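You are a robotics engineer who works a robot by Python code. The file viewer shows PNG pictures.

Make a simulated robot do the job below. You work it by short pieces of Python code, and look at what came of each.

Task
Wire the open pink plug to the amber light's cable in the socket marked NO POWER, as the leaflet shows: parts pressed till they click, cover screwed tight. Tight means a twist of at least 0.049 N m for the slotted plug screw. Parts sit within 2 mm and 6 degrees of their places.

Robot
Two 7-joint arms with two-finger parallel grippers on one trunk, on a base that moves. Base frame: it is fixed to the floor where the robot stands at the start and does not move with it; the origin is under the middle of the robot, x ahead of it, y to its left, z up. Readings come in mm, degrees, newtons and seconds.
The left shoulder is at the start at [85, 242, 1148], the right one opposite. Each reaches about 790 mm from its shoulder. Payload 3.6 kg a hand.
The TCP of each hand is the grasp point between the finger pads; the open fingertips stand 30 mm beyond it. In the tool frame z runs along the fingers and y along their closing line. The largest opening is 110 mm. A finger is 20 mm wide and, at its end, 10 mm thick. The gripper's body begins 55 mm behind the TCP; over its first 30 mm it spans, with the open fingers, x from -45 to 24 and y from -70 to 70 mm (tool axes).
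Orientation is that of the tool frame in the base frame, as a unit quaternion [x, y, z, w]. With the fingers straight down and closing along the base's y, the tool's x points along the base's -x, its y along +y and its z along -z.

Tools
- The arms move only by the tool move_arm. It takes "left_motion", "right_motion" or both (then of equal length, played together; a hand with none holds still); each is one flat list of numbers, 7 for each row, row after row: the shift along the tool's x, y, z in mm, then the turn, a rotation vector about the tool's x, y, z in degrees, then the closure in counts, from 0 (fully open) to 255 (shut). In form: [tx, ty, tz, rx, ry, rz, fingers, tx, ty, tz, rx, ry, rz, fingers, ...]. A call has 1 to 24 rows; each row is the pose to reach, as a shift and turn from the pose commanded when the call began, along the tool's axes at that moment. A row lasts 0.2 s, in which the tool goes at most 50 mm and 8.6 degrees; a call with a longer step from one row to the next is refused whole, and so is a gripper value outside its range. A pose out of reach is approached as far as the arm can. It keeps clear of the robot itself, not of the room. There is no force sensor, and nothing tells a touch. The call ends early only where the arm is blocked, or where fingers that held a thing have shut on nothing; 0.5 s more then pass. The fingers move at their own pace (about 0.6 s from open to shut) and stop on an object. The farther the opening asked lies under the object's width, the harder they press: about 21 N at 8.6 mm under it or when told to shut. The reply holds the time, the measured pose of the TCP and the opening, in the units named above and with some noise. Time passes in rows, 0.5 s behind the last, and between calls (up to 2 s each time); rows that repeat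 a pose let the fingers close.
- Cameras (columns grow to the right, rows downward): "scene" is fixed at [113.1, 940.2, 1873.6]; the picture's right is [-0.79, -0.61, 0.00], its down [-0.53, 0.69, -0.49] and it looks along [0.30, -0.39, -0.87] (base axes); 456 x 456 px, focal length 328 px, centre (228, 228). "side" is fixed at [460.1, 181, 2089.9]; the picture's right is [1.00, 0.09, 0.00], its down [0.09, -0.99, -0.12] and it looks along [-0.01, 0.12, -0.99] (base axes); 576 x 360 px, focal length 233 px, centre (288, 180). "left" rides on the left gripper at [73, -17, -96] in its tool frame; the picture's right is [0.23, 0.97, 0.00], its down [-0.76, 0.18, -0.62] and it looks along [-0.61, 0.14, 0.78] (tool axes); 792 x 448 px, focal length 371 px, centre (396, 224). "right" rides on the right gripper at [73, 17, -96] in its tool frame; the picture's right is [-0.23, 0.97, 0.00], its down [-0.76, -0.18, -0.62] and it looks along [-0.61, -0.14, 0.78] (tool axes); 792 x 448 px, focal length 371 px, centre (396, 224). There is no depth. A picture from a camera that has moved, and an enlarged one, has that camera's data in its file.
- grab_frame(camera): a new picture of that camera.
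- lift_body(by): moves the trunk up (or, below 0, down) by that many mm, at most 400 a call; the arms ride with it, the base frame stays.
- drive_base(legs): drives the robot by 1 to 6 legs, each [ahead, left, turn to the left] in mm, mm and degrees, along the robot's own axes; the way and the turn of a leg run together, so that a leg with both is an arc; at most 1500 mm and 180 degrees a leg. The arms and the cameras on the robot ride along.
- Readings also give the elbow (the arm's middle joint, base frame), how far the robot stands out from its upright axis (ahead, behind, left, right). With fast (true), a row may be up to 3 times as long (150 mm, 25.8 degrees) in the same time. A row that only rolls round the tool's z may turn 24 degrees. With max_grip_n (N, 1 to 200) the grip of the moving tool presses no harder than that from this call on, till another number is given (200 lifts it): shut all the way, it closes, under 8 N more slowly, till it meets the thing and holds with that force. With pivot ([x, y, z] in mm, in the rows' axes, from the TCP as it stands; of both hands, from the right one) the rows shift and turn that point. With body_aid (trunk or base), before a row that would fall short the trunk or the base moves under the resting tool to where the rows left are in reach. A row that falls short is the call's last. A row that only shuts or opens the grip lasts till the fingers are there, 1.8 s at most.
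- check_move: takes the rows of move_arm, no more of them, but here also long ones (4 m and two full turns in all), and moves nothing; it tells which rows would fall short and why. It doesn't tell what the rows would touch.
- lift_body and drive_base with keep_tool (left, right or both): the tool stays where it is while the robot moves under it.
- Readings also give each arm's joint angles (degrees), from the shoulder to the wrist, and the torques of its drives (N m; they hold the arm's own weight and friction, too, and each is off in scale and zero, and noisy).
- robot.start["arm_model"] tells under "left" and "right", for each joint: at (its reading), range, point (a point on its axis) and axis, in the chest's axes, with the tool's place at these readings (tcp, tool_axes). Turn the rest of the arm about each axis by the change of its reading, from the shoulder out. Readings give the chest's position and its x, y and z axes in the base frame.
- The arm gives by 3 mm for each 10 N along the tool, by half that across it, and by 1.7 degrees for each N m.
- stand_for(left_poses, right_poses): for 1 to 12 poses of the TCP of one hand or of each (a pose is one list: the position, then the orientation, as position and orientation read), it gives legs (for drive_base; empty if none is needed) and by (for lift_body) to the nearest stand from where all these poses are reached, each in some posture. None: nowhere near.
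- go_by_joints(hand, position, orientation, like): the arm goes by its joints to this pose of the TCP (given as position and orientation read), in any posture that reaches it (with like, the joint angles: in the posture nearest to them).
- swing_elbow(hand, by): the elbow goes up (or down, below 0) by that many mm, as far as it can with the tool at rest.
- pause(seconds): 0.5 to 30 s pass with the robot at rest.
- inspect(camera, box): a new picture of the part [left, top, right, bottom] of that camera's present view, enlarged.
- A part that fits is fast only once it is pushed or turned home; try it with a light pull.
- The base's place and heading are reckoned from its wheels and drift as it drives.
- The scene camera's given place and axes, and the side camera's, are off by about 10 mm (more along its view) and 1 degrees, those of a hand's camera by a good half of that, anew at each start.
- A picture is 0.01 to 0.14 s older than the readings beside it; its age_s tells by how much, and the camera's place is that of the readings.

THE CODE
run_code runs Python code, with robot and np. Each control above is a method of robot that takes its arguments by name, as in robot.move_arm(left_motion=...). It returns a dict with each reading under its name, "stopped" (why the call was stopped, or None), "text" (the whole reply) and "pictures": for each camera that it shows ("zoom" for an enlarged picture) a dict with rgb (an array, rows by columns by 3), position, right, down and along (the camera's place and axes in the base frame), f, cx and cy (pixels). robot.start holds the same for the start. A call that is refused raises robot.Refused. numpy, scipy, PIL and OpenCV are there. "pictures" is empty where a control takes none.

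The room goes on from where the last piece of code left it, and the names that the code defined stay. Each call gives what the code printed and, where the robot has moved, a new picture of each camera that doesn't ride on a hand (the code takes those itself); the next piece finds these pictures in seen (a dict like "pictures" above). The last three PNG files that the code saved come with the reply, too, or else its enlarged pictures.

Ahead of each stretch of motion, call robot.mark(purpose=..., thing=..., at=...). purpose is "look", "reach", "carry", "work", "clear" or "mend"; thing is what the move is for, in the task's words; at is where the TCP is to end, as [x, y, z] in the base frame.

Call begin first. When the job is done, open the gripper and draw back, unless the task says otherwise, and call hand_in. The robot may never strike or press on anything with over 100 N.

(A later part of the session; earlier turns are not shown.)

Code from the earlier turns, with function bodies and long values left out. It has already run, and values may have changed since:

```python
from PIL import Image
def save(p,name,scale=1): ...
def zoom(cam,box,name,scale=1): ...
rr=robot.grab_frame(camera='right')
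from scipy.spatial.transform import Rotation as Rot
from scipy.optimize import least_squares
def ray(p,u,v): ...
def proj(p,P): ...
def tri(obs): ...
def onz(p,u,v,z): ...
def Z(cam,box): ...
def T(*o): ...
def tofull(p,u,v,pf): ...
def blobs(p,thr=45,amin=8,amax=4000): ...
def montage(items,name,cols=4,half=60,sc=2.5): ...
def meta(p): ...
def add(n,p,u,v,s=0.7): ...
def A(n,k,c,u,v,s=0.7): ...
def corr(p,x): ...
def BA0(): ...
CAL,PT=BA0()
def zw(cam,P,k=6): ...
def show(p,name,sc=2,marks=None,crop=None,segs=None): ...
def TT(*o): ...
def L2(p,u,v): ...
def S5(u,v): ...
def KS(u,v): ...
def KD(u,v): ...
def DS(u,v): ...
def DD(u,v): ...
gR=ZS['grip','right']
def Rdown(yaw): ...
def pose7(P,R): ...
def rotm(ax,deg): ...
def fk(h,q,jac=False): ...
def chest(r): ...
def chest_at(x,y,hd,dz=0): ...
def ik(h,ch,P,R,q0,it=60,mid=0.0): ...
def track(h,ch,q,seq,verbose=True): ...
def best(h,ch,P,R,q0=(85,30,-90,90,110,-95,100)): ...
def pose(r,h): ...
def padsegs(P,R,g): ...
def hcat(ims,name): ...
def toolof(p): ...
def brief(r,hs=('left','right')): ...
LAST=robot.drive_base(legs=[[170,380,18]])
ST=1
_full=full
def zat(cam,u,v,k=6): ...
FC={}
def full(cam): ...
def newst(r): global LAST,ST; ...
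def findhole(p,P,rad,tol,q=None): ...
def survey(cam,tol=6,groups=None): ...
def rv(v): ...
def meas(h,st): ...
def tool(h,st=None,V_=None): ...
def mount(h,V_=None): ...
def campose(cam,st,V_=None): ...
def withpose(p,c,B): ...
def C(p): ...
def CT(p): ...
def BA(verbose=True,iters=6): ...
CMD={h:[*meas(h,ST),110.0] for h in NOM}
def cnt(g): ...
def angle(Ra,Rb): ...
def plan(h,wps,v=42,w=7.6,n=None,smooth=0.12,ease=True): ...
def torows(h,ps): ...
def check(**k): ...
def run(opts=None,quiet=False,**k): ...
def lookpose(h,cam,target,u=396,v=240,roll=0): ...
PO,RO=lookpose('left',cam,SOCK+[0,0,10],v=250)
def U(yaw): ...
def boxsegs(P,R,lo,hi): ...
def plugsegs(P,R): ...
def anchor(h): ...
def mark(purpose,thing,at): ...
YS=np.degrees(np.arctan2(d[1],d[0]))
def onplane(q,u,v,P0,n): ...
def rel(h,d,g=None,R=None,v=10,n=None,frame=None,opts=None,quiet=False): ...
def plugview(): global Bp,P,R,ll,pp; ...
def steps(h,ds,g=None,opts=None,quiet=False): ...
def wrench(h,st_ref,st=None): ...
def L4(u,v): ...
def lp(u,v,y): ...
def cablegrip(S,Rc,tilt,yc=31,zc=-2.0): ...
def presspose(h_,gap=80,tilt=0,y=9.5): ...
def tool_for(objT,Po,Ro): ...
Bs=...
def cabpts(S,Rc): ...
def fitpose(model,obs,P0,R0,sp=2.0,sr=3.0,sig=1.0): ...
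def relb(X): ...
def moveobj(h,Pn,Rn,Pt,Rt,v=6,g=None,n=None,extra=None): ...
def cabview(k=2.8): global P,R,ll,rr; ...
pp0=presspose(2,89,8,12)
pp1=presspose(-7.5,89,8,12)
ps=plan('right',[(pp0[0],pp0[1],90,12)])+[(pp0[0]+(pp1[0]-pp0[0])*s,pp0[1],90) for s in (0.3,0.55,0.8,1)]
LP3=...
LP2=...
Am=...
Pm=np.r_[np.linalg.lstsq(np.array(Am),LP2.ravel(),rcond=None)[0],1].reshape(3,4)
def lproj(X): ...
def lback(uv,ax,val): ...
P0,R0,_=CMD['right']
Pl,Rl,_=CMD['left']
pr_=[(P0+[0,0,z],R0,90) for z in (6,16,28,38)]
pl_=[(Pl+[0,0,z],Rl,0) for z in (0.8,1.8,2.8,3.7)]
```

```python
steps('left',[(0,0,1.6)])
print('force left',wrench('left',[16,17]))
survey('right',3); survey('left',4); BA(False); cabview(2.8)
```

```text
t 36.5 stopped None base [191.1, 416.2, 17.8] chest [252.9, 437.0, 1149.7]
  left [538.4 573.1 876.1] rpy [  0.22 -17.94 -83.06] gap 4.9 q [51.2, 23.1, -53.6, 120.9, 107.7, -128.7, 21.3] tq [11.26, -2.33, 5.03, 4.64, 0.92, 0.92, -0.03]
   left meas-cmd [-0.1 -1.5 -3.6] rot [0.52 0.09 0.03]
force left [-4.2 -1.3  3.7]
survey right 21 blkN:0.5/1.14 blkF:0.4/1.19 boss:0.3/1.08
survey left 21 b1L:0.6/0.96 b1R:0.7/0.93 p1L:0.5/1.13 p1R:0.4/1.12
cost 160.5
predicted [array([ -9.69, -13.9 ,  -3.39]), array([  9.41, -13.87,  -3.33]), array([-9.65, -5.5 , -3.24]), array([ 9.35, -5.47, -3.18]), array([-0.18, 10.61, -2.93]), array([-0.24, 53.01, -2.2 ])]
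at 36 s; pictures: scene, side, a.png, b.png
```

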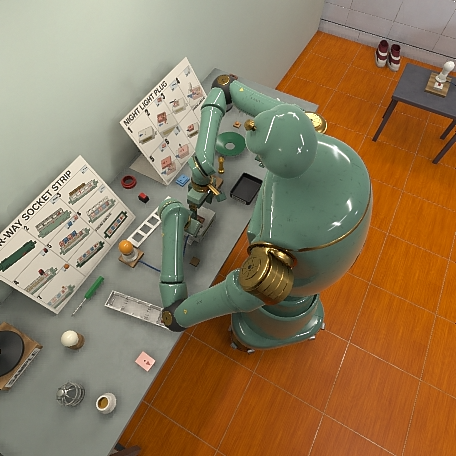

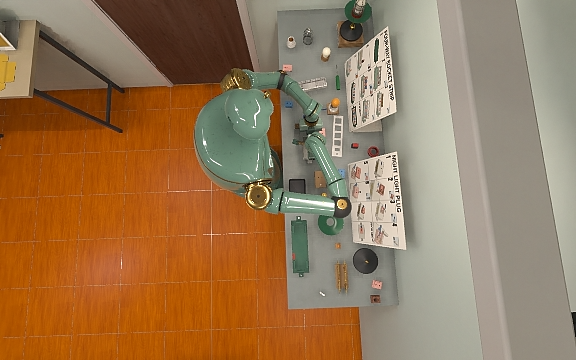

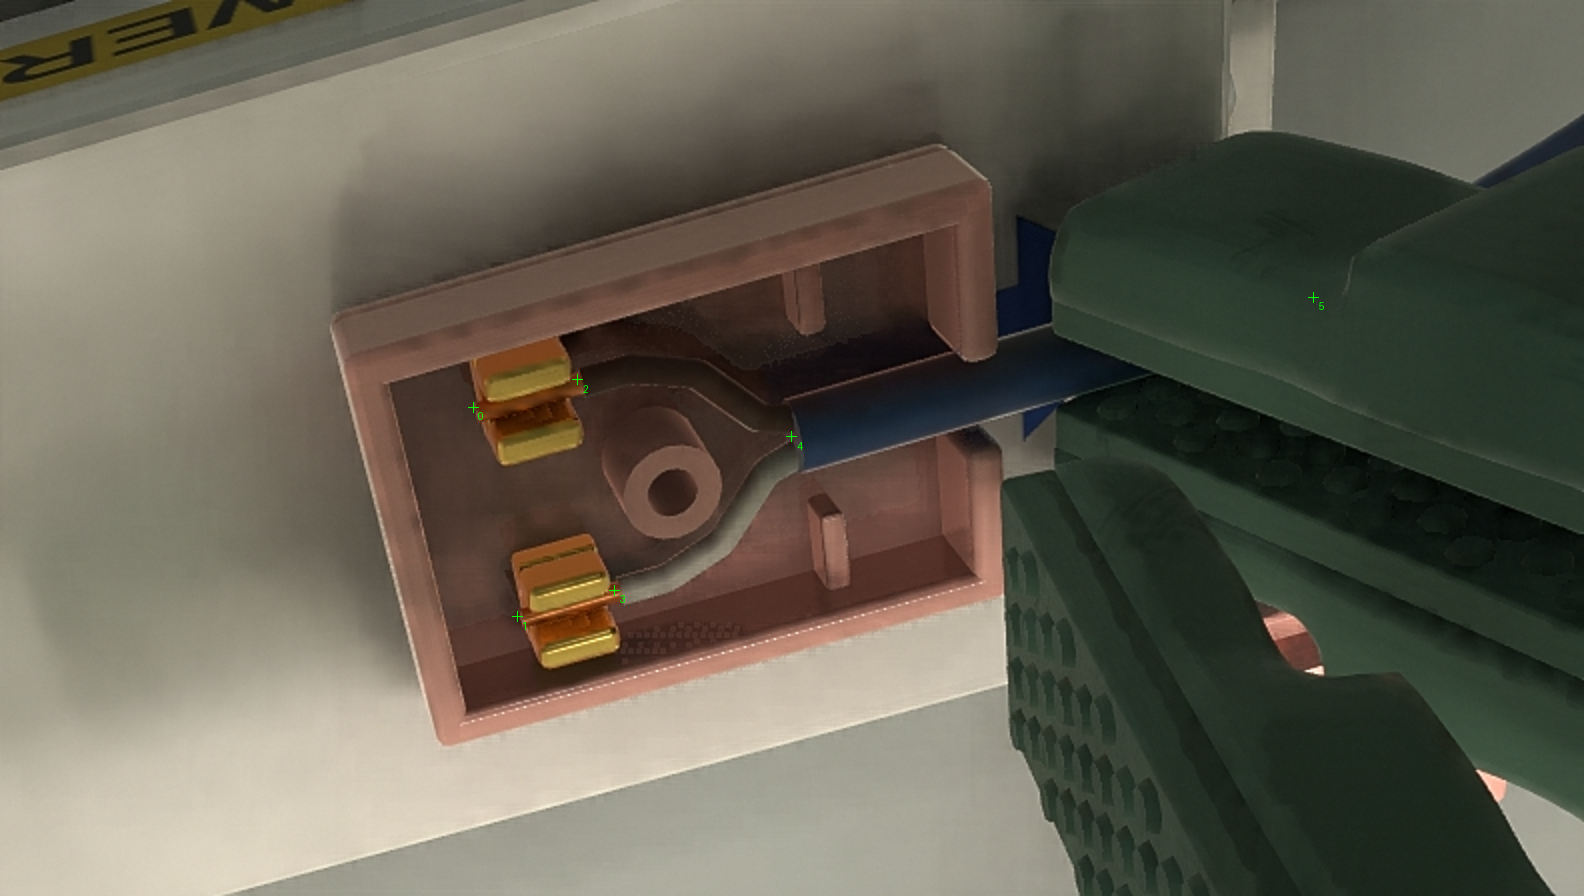

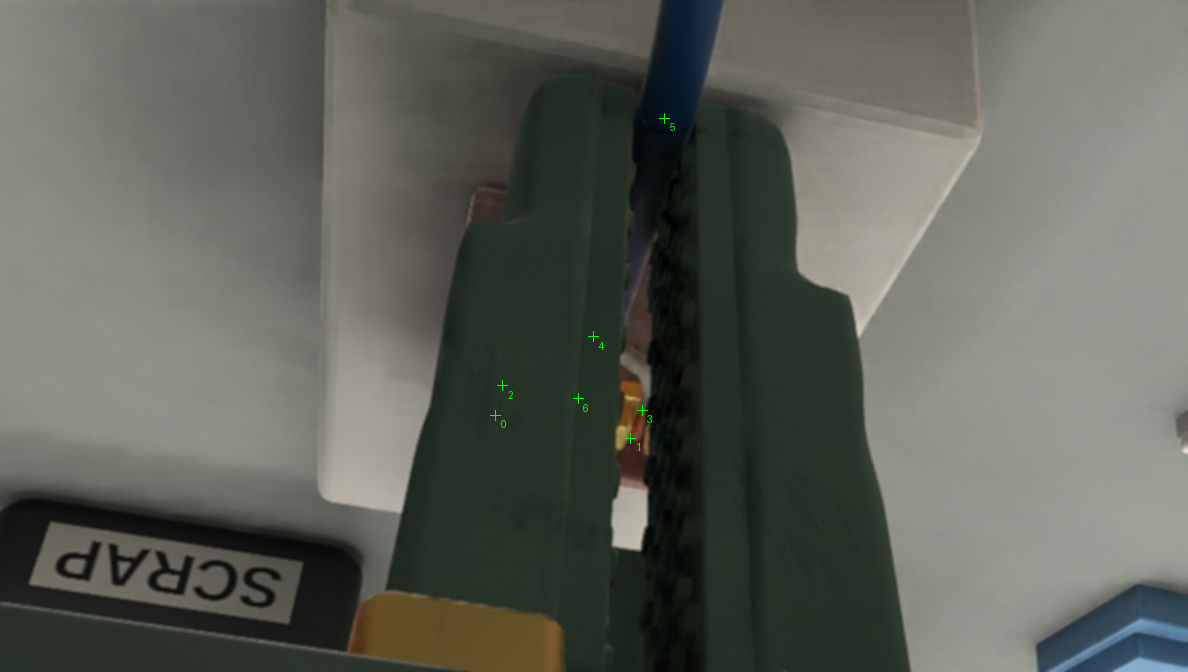

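```python
g0=PT['grip0']; cs=[onz(C(gR),333+uv[0]/2.5,164+uv[1]/2.5,g0[2]) for uv in [(119,58),(202,71),(173,242),(93,227)]]
d=cs[2]+cs[3]-cs[0]-cs[1]; YG=np.degrees(np.arctan2(d[1],d[0])); print(g0,YG,np.linalg.norm(d)/2)
Pl,Rl,_=CMD['left']
mark('clear',"amber light's cable",PO)
run(left=[(Pl+[0,-0.6,-2.7],Rl,0),(Pl+[0,-0.6,-2.7],Rl,26)],quiet=True)
anchor('left'); anchor('right'); Pl=CMD['left'][0]
Hg=g0+[0,0,30+22]
pr_=plan('right',[([560,380,950],Rdown(0),70),([650,-150,925],Rdown(YG),28),(Hg,Rdown(YG),26,30)])
pl_=plan('left',[(Pl+[-2,15,35],Rl,30,15),((Pl+PO)/2+[0,0,35],Rot.from_matrix([Rl,RO]).mean().as_matrix(),60),(PO,RO,70)],n=len(pr_))
if check(left=pl_,right=pr_):
    mark('reach','cord grip',g0+[0,0,26])
    run(left=pl_,right=pr_)
    survey('right',4); survey('left',4); survey('scene',3,[['boss']]); survey('side',3,[['boss']]); BA(['boss'])
    gg=zw('right',g0,3); show(gg,'a.png',2,segs=boxsegs(g0,U(YG),(-14.3,-4,-12),(14.3,4,0)))
    ll=zw('left',Bs,6); show(ll,'b.png',4,crop=(226,100,576,330),marks=[Bs])
    s_=zw('scene',Bs); show(s_,'c.png',5,crop=(138,138,318,318))
```

```text
[ 668.795 -240.347  808.727] -29.846558177781358 28.03945175248236
   left meas-cmd [-1.8 -1.7 -2.2] rot [ 0.15 -0.23  0.14]
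check: 21 rows every row is in reach
t 42.0 stopped None base [191.1, 416.2, 17.8] chest [252.8, 435.7, 1152.7]
  left [433.6 824.4 899.7] rpy [  9.92 -36.04 -86.39] gap 70.0 q [1.9, 52.8, 13.6, 122.3, 132.1, -116.1, -35.4] tq [5.75, 9.47, 5.44, 2.91, 0.42, 0.49, 0.08]
  right [ 669.1 -244.   857.4] rpy [ -0.03   0.11 -29.91] gap 27.0 q [130.3, 96.2, -138.1, 49.7, 125.6, -88.2, 27.1] tq [0.66, -8.95, 4.66, -1.03, -0.08, 0.02, 0.45]
   left meas-cmd [1.5 1.7 1.3] rot [0.14 0.01 0.03]
   right meas-cmd [ 0.6 -4.5 -3.5] rot [ 0.13  0.04 -0.09]
survey right 23 
survey left 23 b2F:0.1/1.11 b2N:0.1/1.12
survey scene 23 boss:0.1/0.74
survey side 23 
('m', 'left') [ 5.71  1.95 -0.88 -0.38  0.2  -0.24] +- [0.16 0.17 0.22 0.03 0.04 0.04]
('m', 'right') [ 5.11  1.87  3.27 -0.35 -0.01 -0.12] +- [0.2  0.21 0.23 0.06 0.06 0.04]
('p', 'boss') [545.37 523.44 851.3 ] +- [0.16 0.17 0.23]
('e', 'left', 23) [ 0.   -0.07  0.03 -0.    0.    0.  ] +- [0.19 0.39 0.27 0.07 0.07 0.07]
cost 160.7
at 42 s; pictures: scene, side, a.png, b.png, c.png
```

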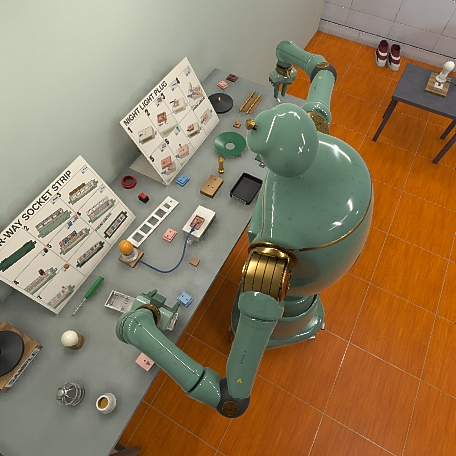

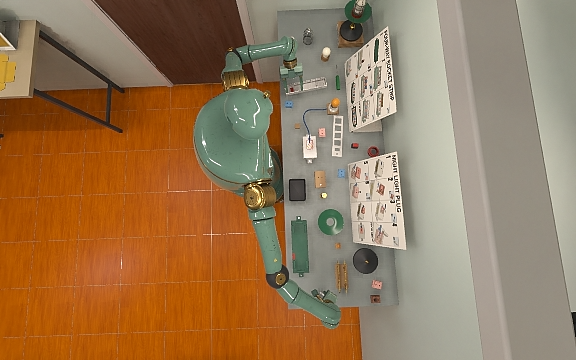

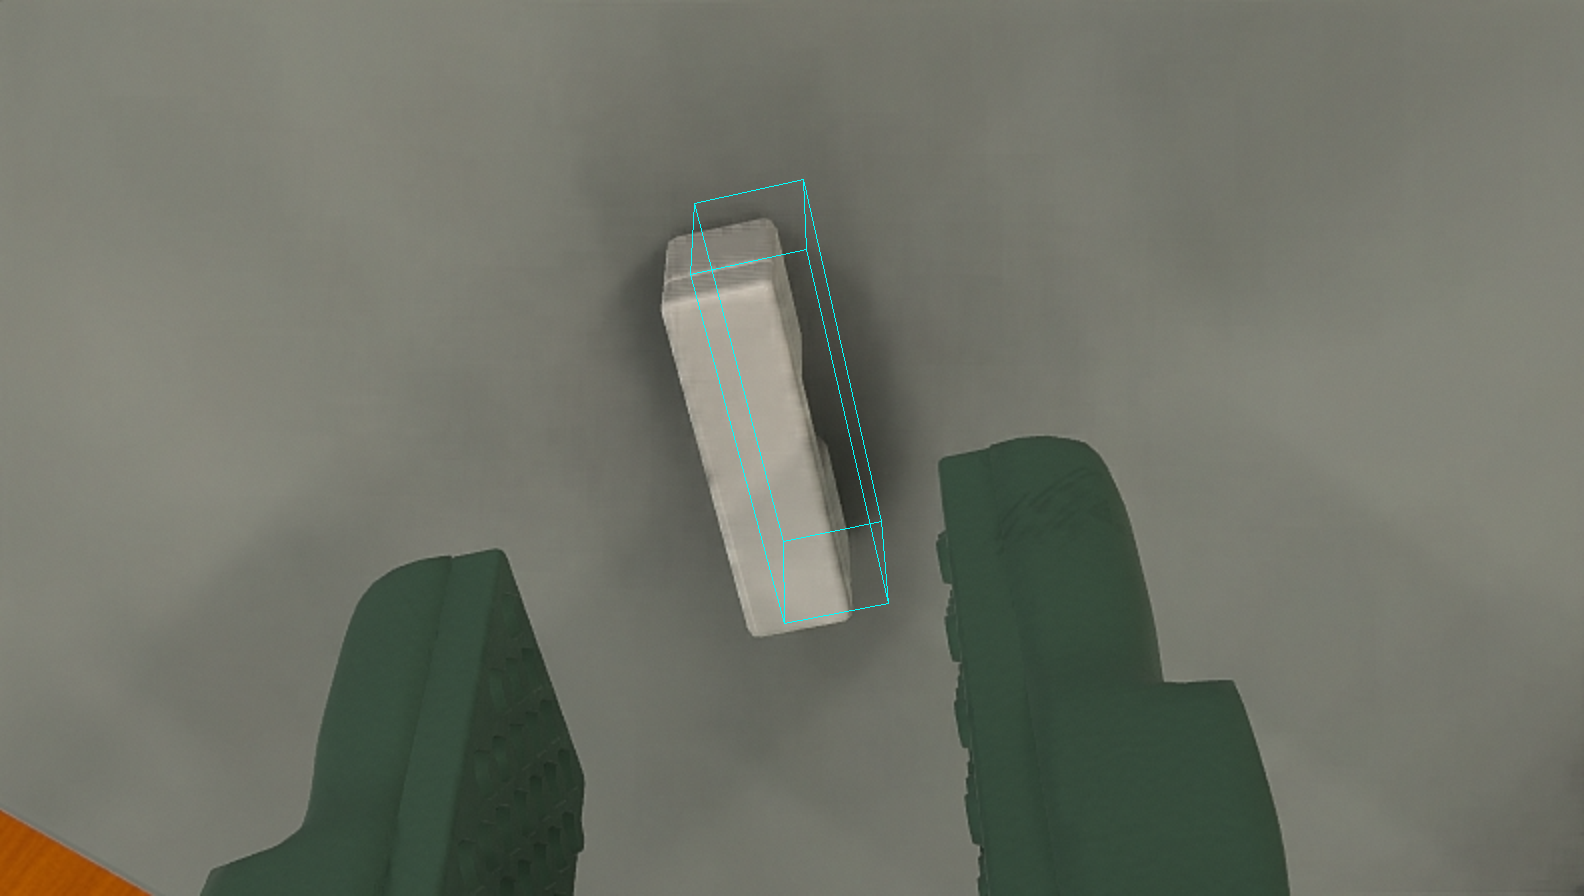

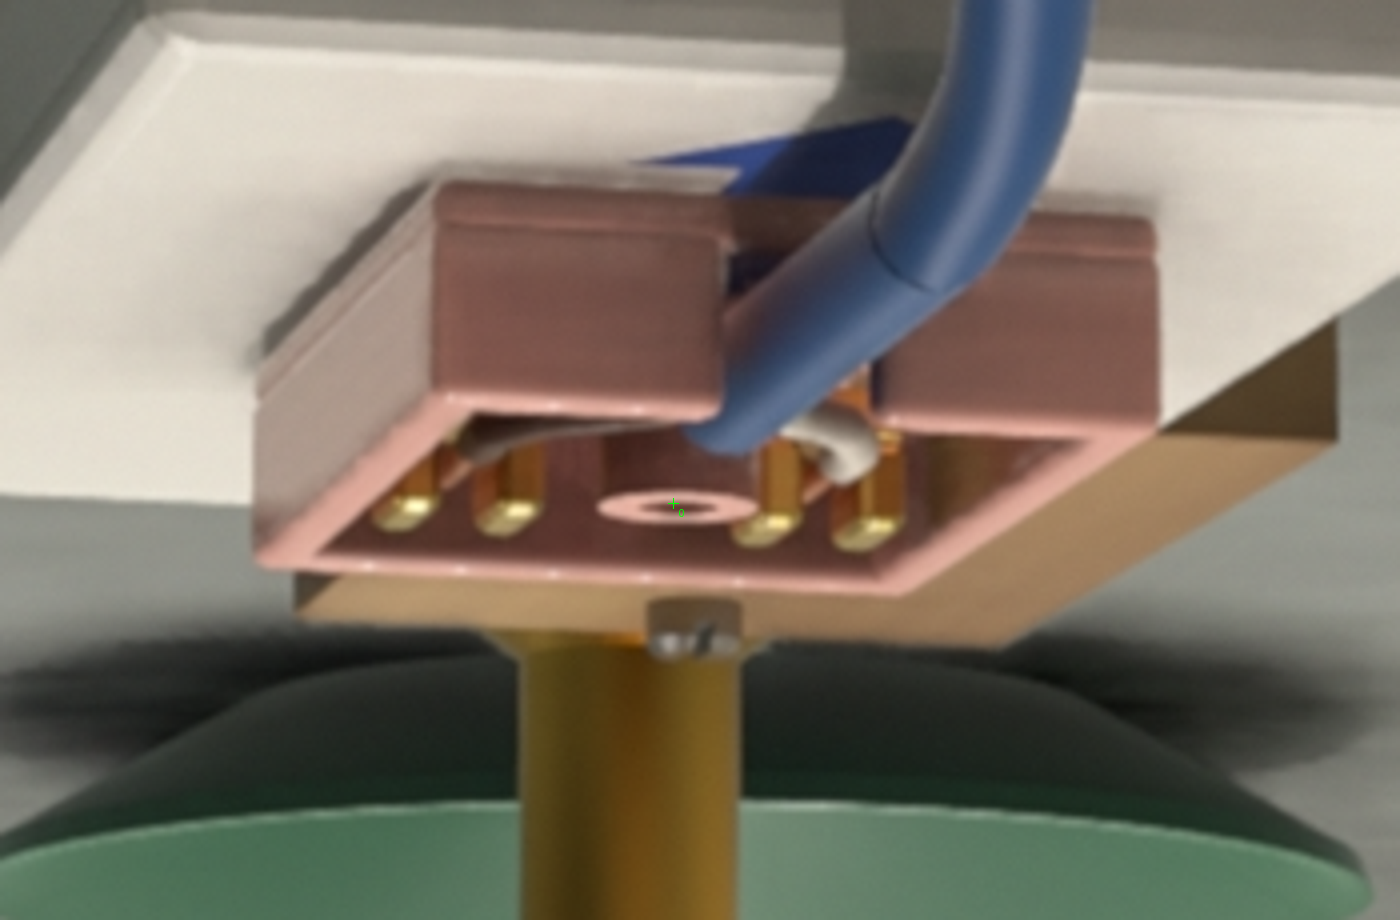

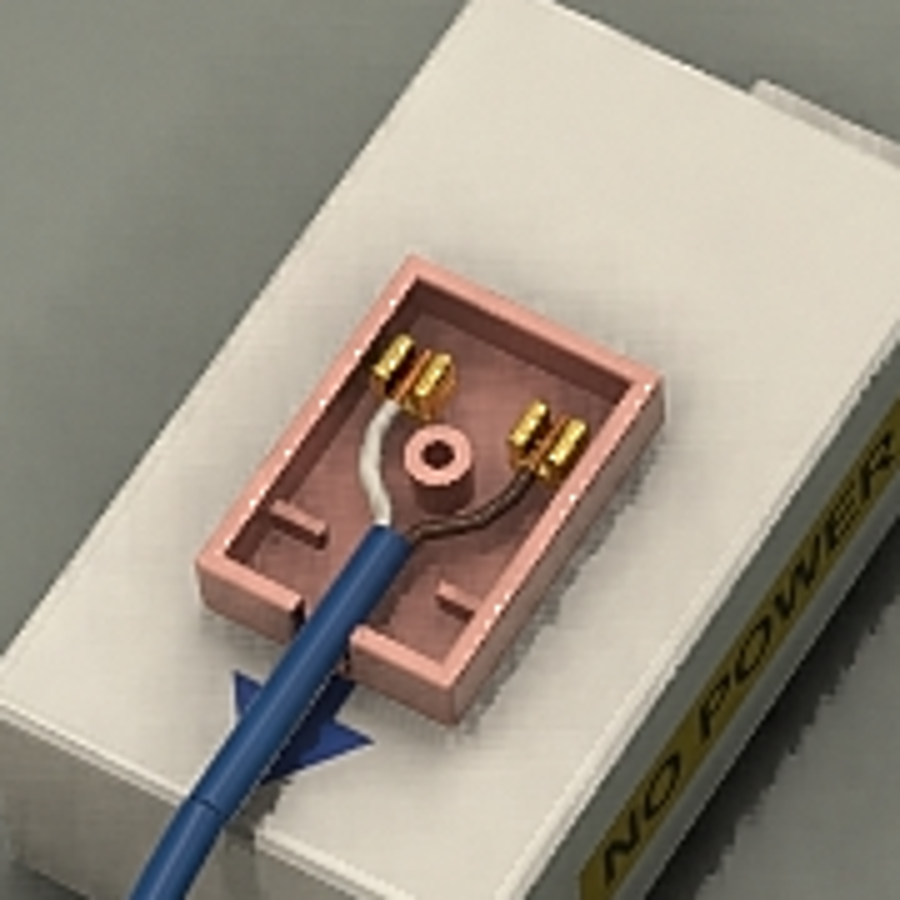

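```python
def L4b(u,v): return (ll,226+u/4,100+v/4)
add('boss',*L4b(678,507),0.5); add('screw0',*L4b(695,648),1.0); BA(False)
o=L4b(912,240); print('joint',relb(onplane(C(ll),o[1],o[2],Bs+U(YS)@[0,53.5,0],U(YS)[:,1])))
old=FC['right',ST]; new=_full('right'); print(old['position'],new['position'],np.abs(old['rgb'].astype(float)-new['rgb']).mean())
gg2=zw('right',g0,3); print(gg['position'],gg2['position'],gg['cx'],gg2['cx'])
show(gg2,'a.png',4,crop=(280,80,500,350))
ims=[]
for c in ('scene','side'):
    p=zw(c,g0); show(p,'b.png',5,crop=(int(p['rgb'].shape[1]/2-60),int(p['rgb'].shape[0]/2-70),int(p['rgb'].shape[1]/2+60),int(p['rgb'].shape[0]/2+60)),segs=padsegs(*tool('right'),27)); ims.append(Image.open('b.png').copy())
hcat(ims,'b.png')
```

```text
cost 160.9
joint [-1.25 53.5  -2.93]
[ 614.9 -194.9  953.2] [ 614.9 -194.9  953.2] 9.553976333273209
[ 614.9 -194.9  953.2] [ 614.9 -194.9  953.2] 381.0 381.0
at 42 s; pictures: a.png, b.png
```

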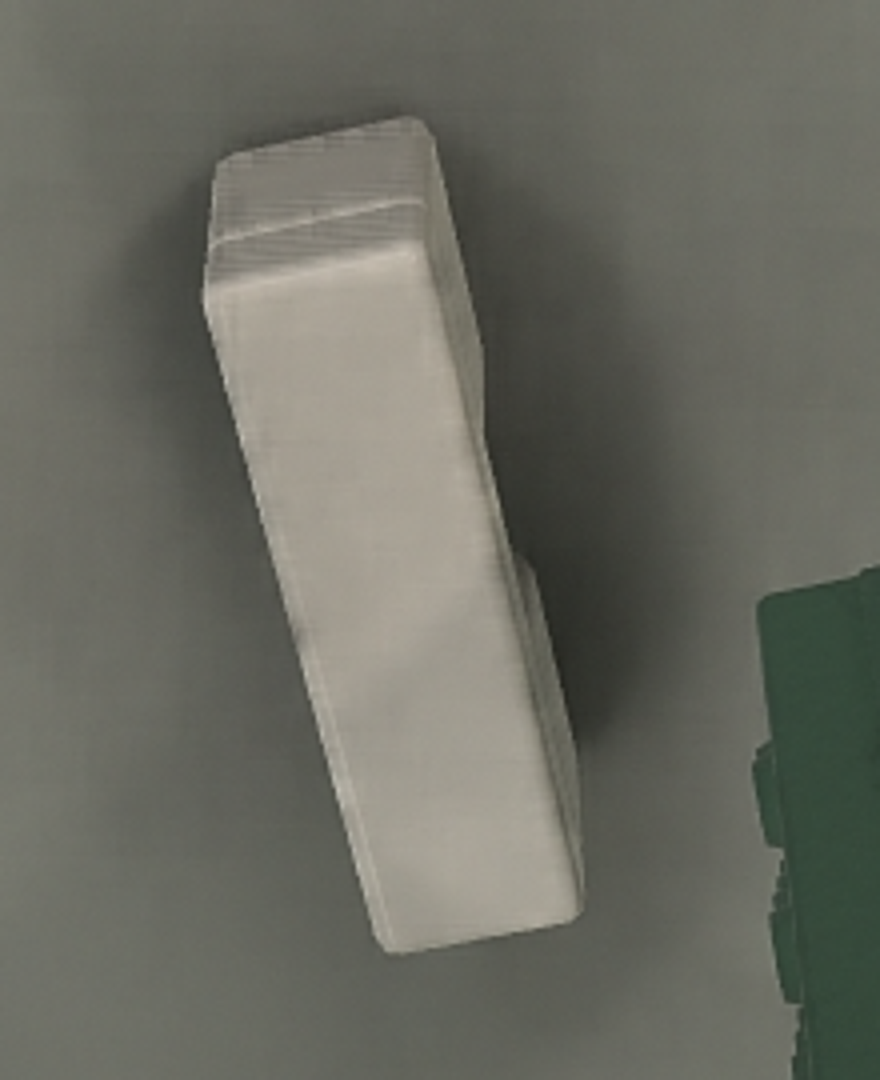

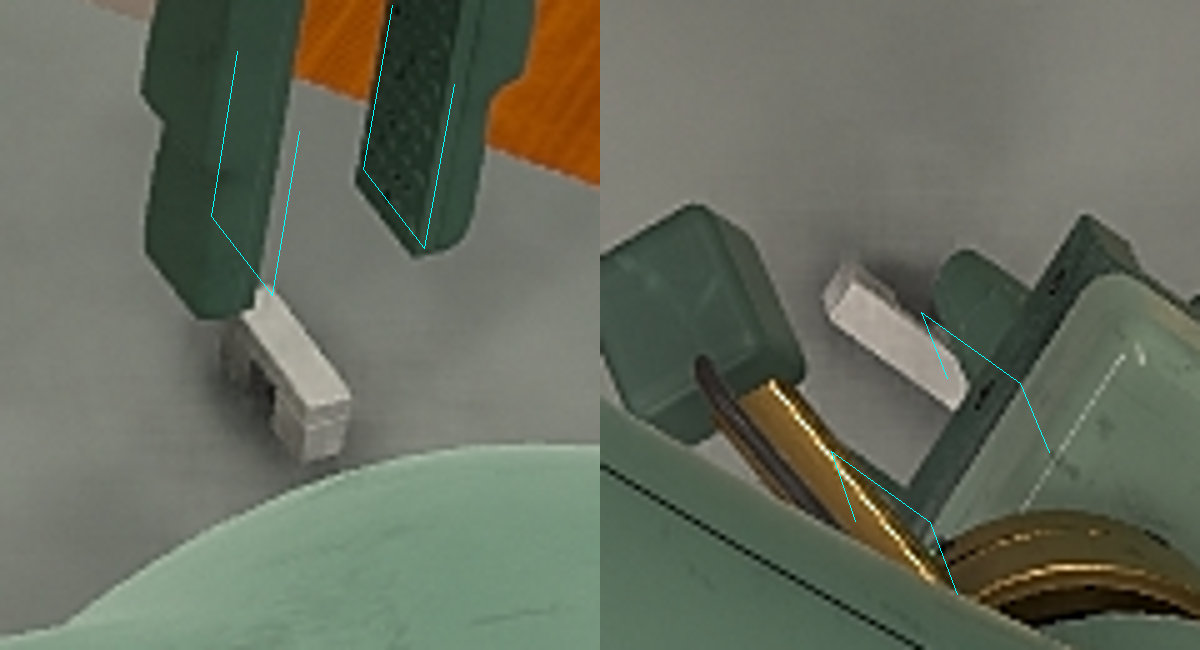

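```python
def G4(u,v): return (280+u/4,80+v/4)
ob=[((-1,-1,0),G4(201,297)),((-1,1,0),G4(420,245)),((1,1,0),G4(582,917)),((1,-1,0),G4(383,958)),((-1,-1,-1),G4(217,160)),((-1,1,-1),G4(430,110))]
P,R=tool('right')
for zt in (798.7,797.5,796.5):
    def f(x):
        return np.concatenate([proj(C(gg2),np.array([x[0],x[1],zt+x[5]])+U(x[2])@(np.array(s)*[x[3]/2,x[4]/2,x[5]]))-uv for s,uv in ob])
    s=least_squares(f,[669,-243,-30,28,8,11]); top=np.array([s.x[0],s.x[1],zt+s.x[5]]); print(zt,s.x,np.abs(s.fun).max().round(2),'top in tool',R.T@(top-P))
    ps_=zw('scene',g0); q=C(ps_)
    a=(proj(q,top)-[168,158])*5; b=(proj(q,P+R@[9.7,-13.5,30])-[168,158])*5; c=(proj(q,P+R@[-9.7,-13.5,30])-[168,158])*5
    print('   scene: top err',np.array([296,351])-a,'finger err',np.array([416,258])-b,np.array([353,182])-c)
```

```text
798.7 [ 668.072 -242.899  -30.262   27.244    7.685   11.253] 1.49 top in tool [ 2.052  1.    47.274]
   scene: top err [-6.627 16.585] finger err [-7.794 10.302] [-11.065  10.926]
797.5 [ 668.523 -243.32   -30.262   27.46     7.746   11.343] 1.49 top in tool [ 1.449  0.859 48.384]
   scene: top err [-4.583 13.365] finger err [-7.794 10.302] [-11.065  10.926]
796.5 [ 668.898 -243.671  -30.262   27.64     7.797   11.417] 1.49 top in tool [ 0.947  0.741 49.309]
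   scene: top err [-2.882 10.686] finger err [-7.794 10.302] [-11.065  10.926]
at 42 s; pictures: 408_zoom.png, 409_zoom.png, 410_zoom.png
```

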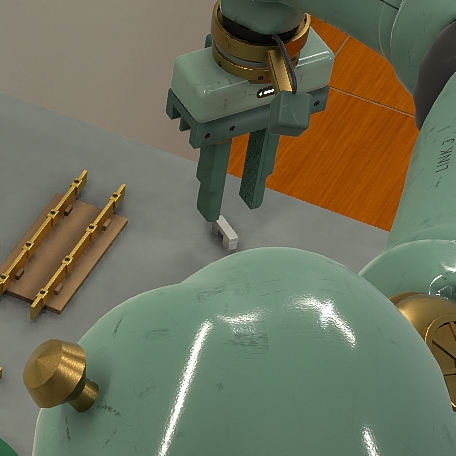

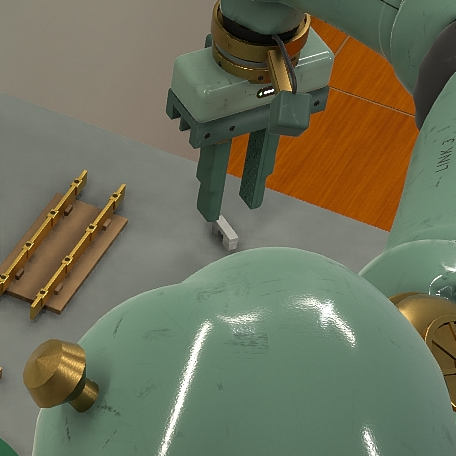

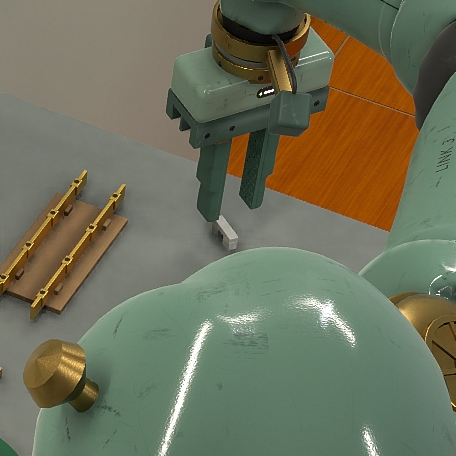

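```python
anchor('right'); P,R=tool('right')
top=P+R@[1.7,0.9,48.0]
Rg=Rdown(-30.2)
run(right=plan('right',[(top+[0,0,26.8],Rg,17)],v=9))
P,R=tool('right'); print('top in tool by readings',R.T@(top-P))
gg3=zw('right',top,3); show(gg3,'a.png',2,segs=boxsegs(top,U(-30.2),(-13.7,-3.9,-11.4),(13.7,3.9,0)))
ims=[];fx={}
for c in ('scene','side'):
    p=zw(c,g0); fx[c]=p; show(p,'b.png',8,crop=(int(p['rgb'].shape[1]/2-40),int(p['rgb'].shape[0]/2-40),int(p['rgb'].shape[1]/2+40),int(p['rgb'].shape[0]/2+40))); ims.append(Image.open('b.png').copy())
hcat(ims,'b.png')
```

```text
t 43.3 stopped None base [191.1, 416.2, 17.8] chest [252.8, 435.7, 1152.8]
  right [ 669.5 -240.5  836.8] rpy [ -0.03   0.11 -29.91] gap 17.1 q [128.2, 94.4, -144.3, 49.4, 129.8, -81.4, 24.0] tq [0.82, -8.19, 3.92, -1.91, 0.04, 0.06, 0.43]
   right meas-cmd [1.4 2.7 1. ] rot [0.08 0.1  0.32]
top in tool by readings [-0.222 -3.037 27.829]
at 43 s; pictures: scene, side, a.png, b.png
```

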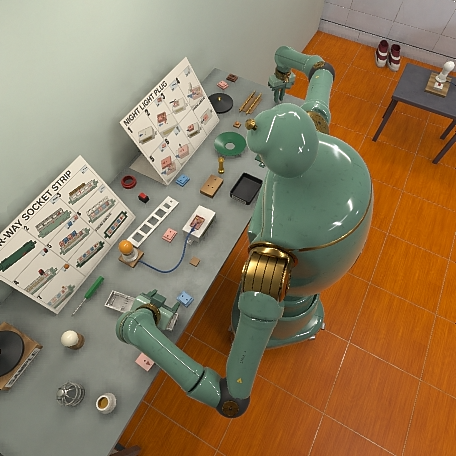

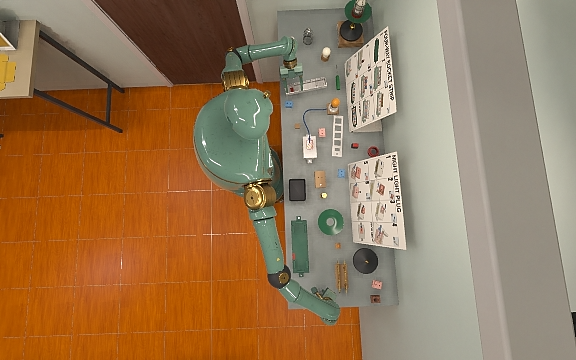

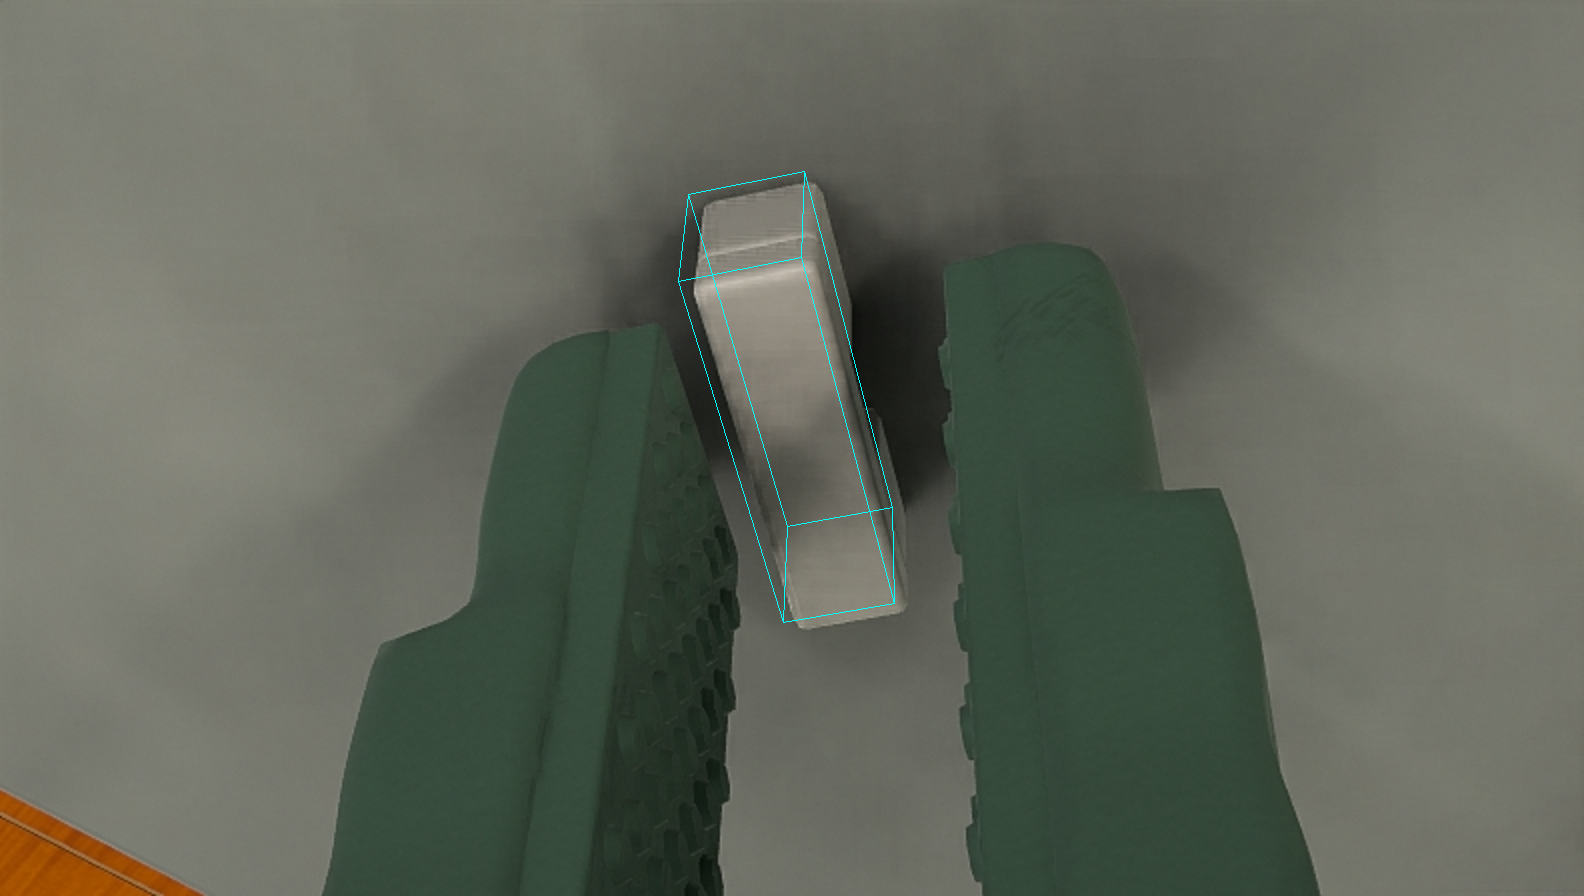

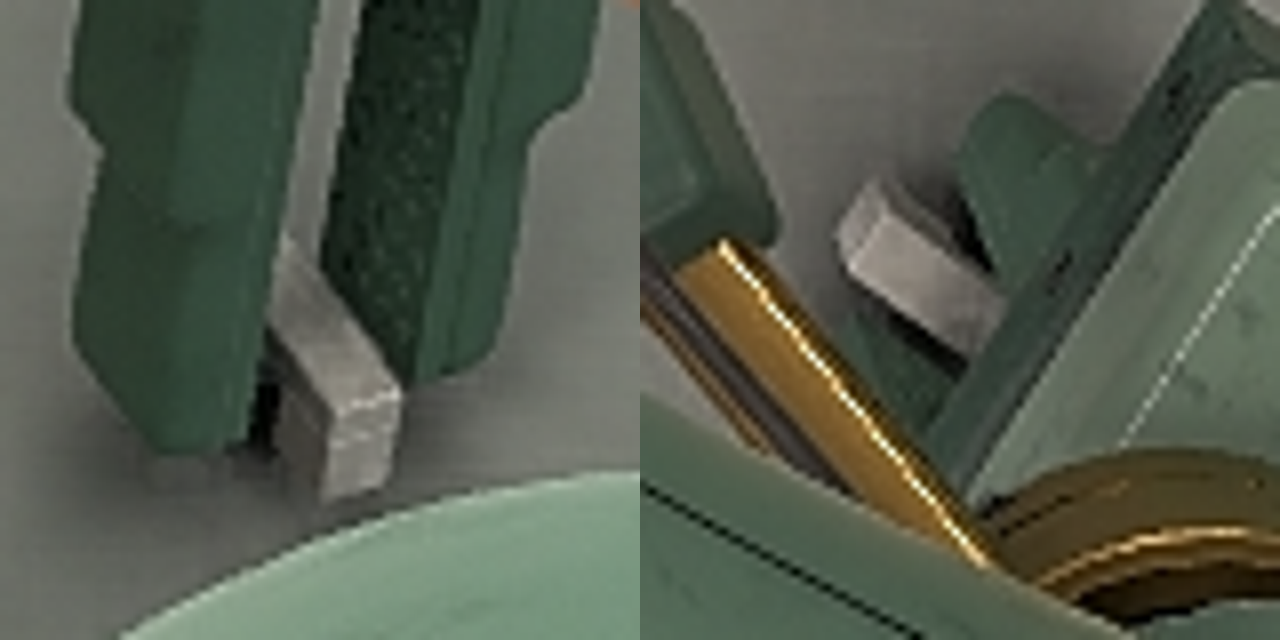

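```python
ob=[((-1,-1,0),(693,288)),((-1,1,0),(815,260)),((1,1,0),(907,610)),((1,-1,0),(799,631)),((-1,-1,-1),(705,203)),((-1,1,-1),(822,180))]
q=C(fx['scene'])
def f(x):
    tp=P+R@x[:3]; Ro=U(x[3]); dm=[x[4]/2,x[5]/2,x[6]]
    r=[proj(C(gg3),tp+Ro@(np.array(s)*dm))-np.array(uv)/2 for s,uv in ob]
    sc=[(P+R@[9.7,-8.55,30],(412,388)),(P+R@[9.7,8.55,30],(244,443)),(tp+Ro@(np.array([-1,1,0])*dm),(331,412)),(tp+Ro@(np.array([-1,-1,0])*dm),(403,390)),(tp+Ro@(np.array([-1,1,-1])*dm),(320,503)),(tp+Ro@(np.array([-1,-1,-1])*dm),(392,484))]
    r+=[(proj(q,X)+x[7:9]-(np.array(uv)/8+188))/0.4 for X,uv in sc]
    return np.concatenate(r)
s=least_squares(f,[0,-2,28,-30,27.5,7.8,11.4,0,0]); print(s.x,s.fun.round(1),np.sqrt(np.diag(np.linalg.inv(s.jac.T@s.jac))))
```

```text
[  0.348  -1.872  25.882 -30.316  27.237   7.668  10.767  -1.631   3.303] [ 0.7 -0.6  1.2  1.2  0.7  0.4 -0.4 -0.5 -0.8 -0.  -1.3 -0.3 -2.6  0.9  2.1 -1.4  1.4  0.4  0.5  0.6 -0.1  0.1 -1.2 -0.6] [0.349 0.111 0.526 0.236 0.196 0.105 0.215 0.202 0.26 ]
at 43 s; pictures: none, as the robot has not moved
```

```python
P0,R0,_=CMD['right']; P1=P0+R0@[0,-1.7,0]
run(right=[(P1,R0,17),(P1,R0,0)])
gg4=zw('right',top,3)
if 5<LAST['right_finger_gap']<9:
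    anchor('right'); P0=CMD['right'][0]
    Gin=Bs+U(YS)@[0,19.6,3.3]
    Hh=Gin+[0,0,26.7+16]
    ps=plan('right',[(P0+[0,0,25],R0,0,15),([650,-150,925],Rdown(-25),0),([565,380,945],Rdown(YS),0),(Hh+[0,-12,18],Rdown(YS),0,35),(Hh,None,0,12)])
    if check(right=ps):
        mark('carry','cord grip',Gin+[0,0,26.7])
        run(right=ps)
survey('right',4); survey('left',4); BA(False)
GT=(np.array([0,0,26.7]),Rdown(0).T)
def gripview():
    global P,R,rr,ll
    P,R=tool('right'); tp=P+R@GT[0]; print('predicted top',relb(tp)); sg=boxsegs(tp,R@GT[1],(-13.7,-3.9,-11.4),(13.7,3.9,0))
    rr=zw('right',(tp+Gin)/2+[0,0,-6],2.5); show(rr,'a.png',2,marks=[tp,Bs])
    ll=zw('left',Bs+[0,0,5],6); show(ll,'b.png',4,crop=(226,100,576,350),marks=[tp,Bs])
gripview()
```

```text
t 43.9 stopped None base [191.1, 416.2, 17.8] chest [252.8, 435.8, 1152.7]
  right [ 667.5 -242.1  838. ] rpy [ -0.03   0.11 -30.49] gap 7.0 q [128.0, 94.2, -144.6, 48.8, 130.4, -81.4, 23.9] tq [0.86, -8.87, 4.16, -2.26, -0.04, -0.04, 0.34]
   right meas-cmd [0.9 2.2 1.7] rot [ 0.04  0.08 -0.24]
check: 25 rows every row is in reach
t 49.6 stopped None base [191.1, 416.2, 17.8] chest [252.8, 436.1, 1152.9]
  right [541.5 542.8 899. ] rpy [ 0.11 -0.01  7.11] gap 7.1 q [101.2, 10.4, -102.0, 110.7, 114.6, -93.9, 139.6] tq [11.82, 0.4, 6.76, 0.62, 0.01, 0.02, 0.39]
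   right meas-cmd [-0.8 -0.   1.1] rot [0.11 0.05 0.07]
survey right 27 b1R:0.8/1.11 p1L:1.0/1.16 p1R:1.0/1.15 blkN:0.8/1.14 blkF:0.8/1.18
survey left 27 b2F:0.2/1.11 b2N:0.2/1.11
cost 164.3
predicted top [-1.48 19.81 19.91]
at 50 s; pictures: scene, side, a.png, b.png
```

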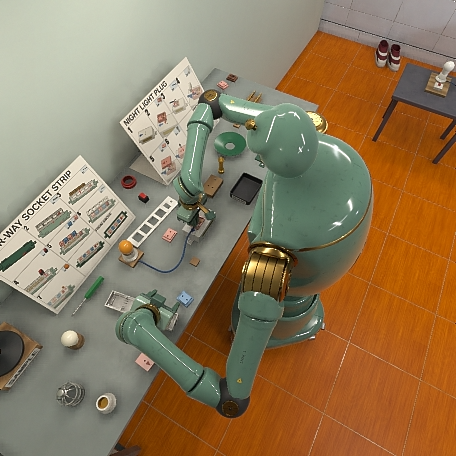

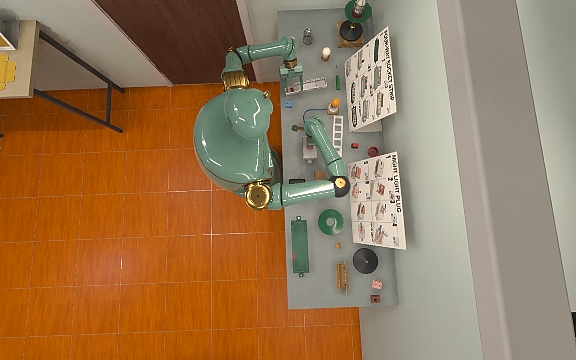

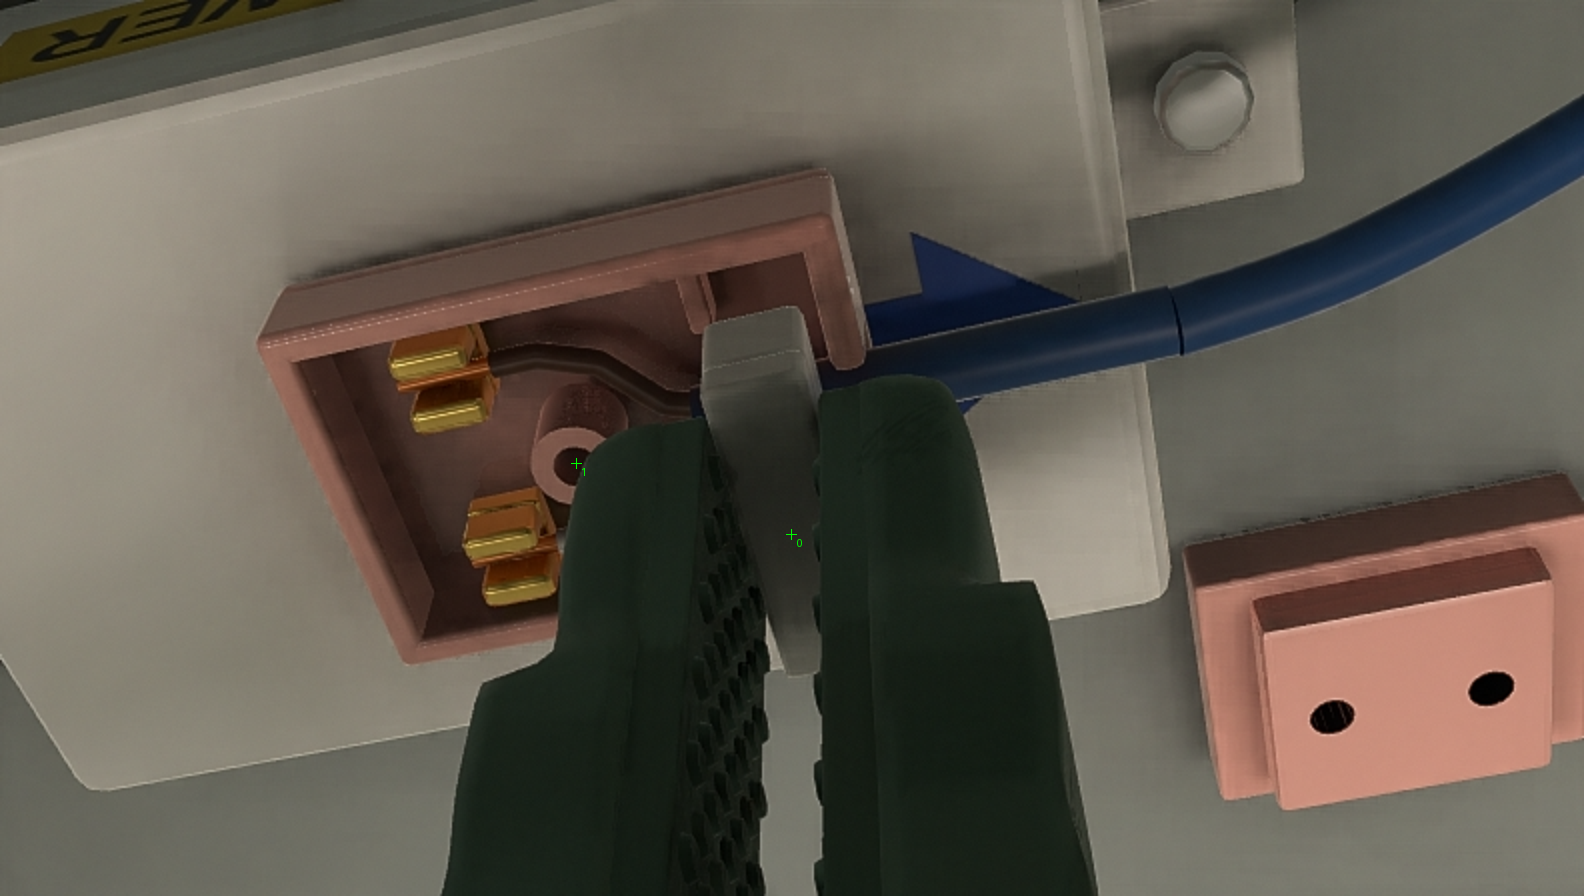

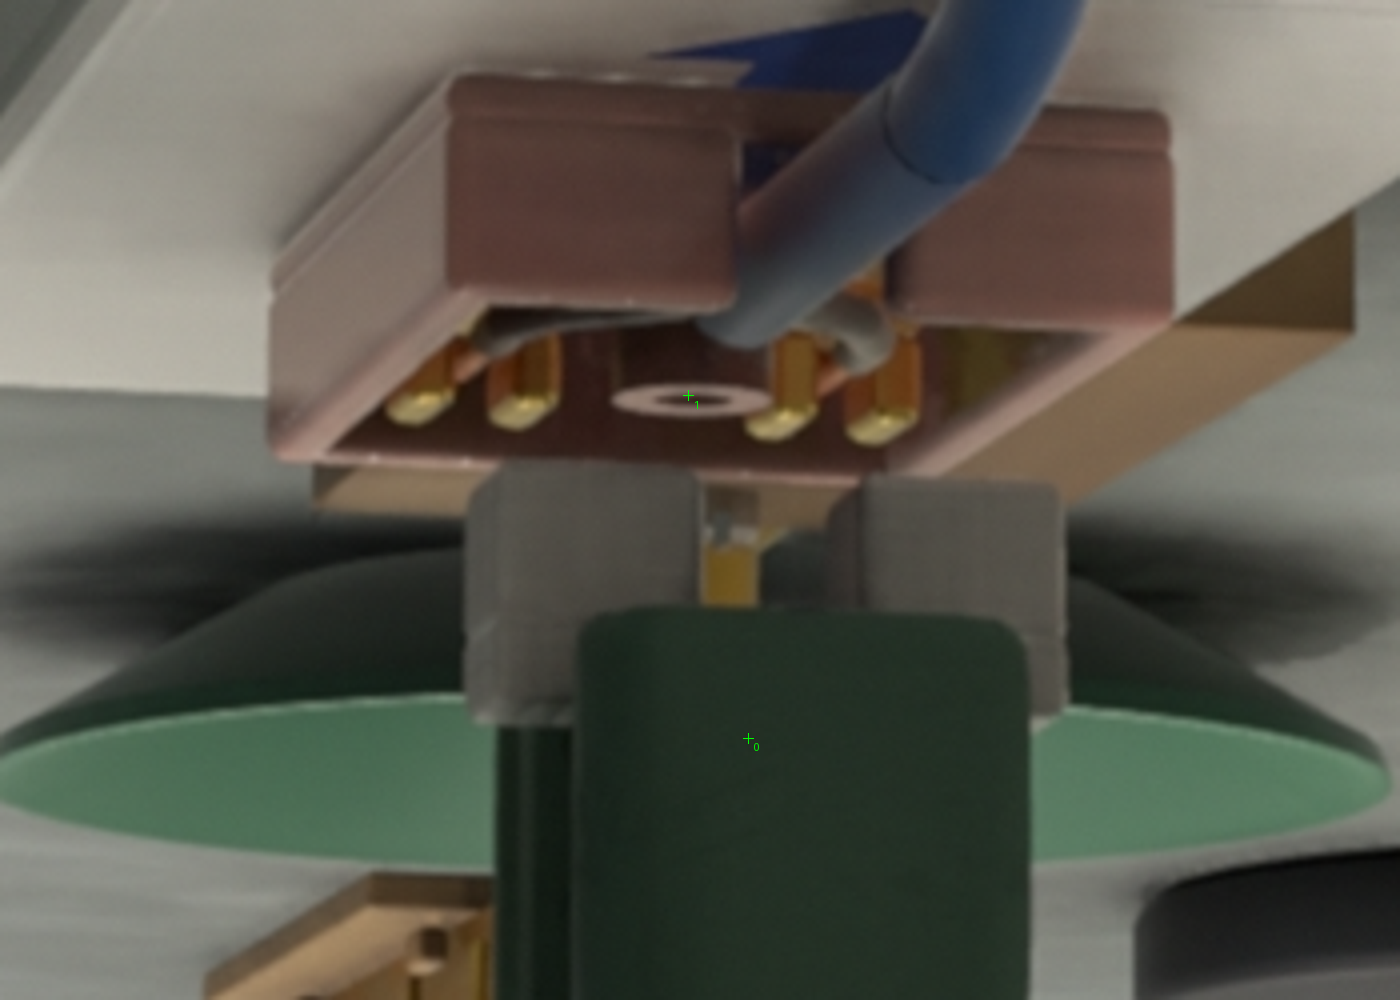

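```python
add('boss',*L4b(692,399),0.5); add('boss',*L2(rr,575,464),1.0); BA(False); P,R=tool('right'); print('boss now',relb(PT['boss']))
GM=np.array([(-1,1,-1),(1,1,-1),(-1,-1,-1),(-1,-1,0),(1,1,0)])*[13.65,3.85,11.1]
Gn,GRn=fitpose(GM,[(0,*L4b(499,459)),(1,*L4b(1063,484)),(2,*L4b(465,489)),(3,*L4b(466,724)),(4,*L4b(1068,715)),(2,*L2(rr,705,323)),(0,*L2(rr,801,304)),(3,*L2(rr,700,395))],P+R@GT[0],R@GT[1],sr=1.0)
print('in tool',R.T@(Gn-P)); GT=(R.T@(Gn-P),R.T@GRn)
print('cable joint',relb(TT(L4b(920,133),L2(rr,1176,320))[0]))
print('pocket',relb(onz(C(rr),803/2,252/2,Bs[2]-0.2)),relb(onz(C(rr),711/2,305/2,Bs[2]-4.2)),'outer',relb(onz(C(rr),834/2,214/2,Bs[2]-0.2)),relb(onz(C(rr),256/2,343/2,Bs[2]-0.2)))
```

```text
cost 165.7
boss now [ 0.26 -0.1   0.06]
fit res [ 0.5  1.1 -1.1 -0.1  1.1  0.2  0.5 -1.1 -1.7 -0.2  0.2  0.5 -0.  -0.2  0.2  0. ] sd [0.1  0.21 0.09 0.65 0.35 0.77]
 rel boss [-0.64 19.78 18.81] rot [-0.33  0.21  0.13]
in tool [-0.785 -0.075 27.801]
cable joint [-0.96 52.89 -2.85]
pocket [-14.85  23.82  -0.2 ] [-10.02  14.7   -4.2 ] outer [-17.49  26.97  -0.2 ] [-17.1  -22.73  -0.2 ]
at 50 s; pictures: none, as the robot has not moved
```

```python
Bs=PT['boss'].copy(); YB=YS+0.4
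Gin=Bs+U(YB)@[-0.1,19.6,2.6]
anchor('right')
run(right=moveobj('right',Gn,GRn,Gin+[0,0,9.0],U(YB),v=4))
survey('right',4); survey('left',4); BA(False); gripview()
```

```text
t 50.6 stopped None base [191.1, 416.2, 17.8] chest [252.8, 436.1, 1152.9]
  right [542.9 541.5 892.6] rpy [ 0.23 -0.01  7.11] gap 7.1 q [100.4, 10.5, -102.4, 110.3, 113.6, -93.5, 139.1] tq [11.26, 0.93, 6.24, -0.07, 0.04, 0.0, 0.34]
   right meas-cmd [ 1.  -0.4  1.6] rot [-0.18  0.17 -0.17]
survey right 28 p1L:0.8/1.17 p1R:0.9/1.15 blkN:1.1/1.14 blkF:1.1/1.16
survey left 28 b2F:0.2/1.10 b2N:0.2/1.12
cost 168.5
predicted top [ 0.61 19.69 12.8 ]
at 51 s; pictures: scene, side, a.png, b.png
```

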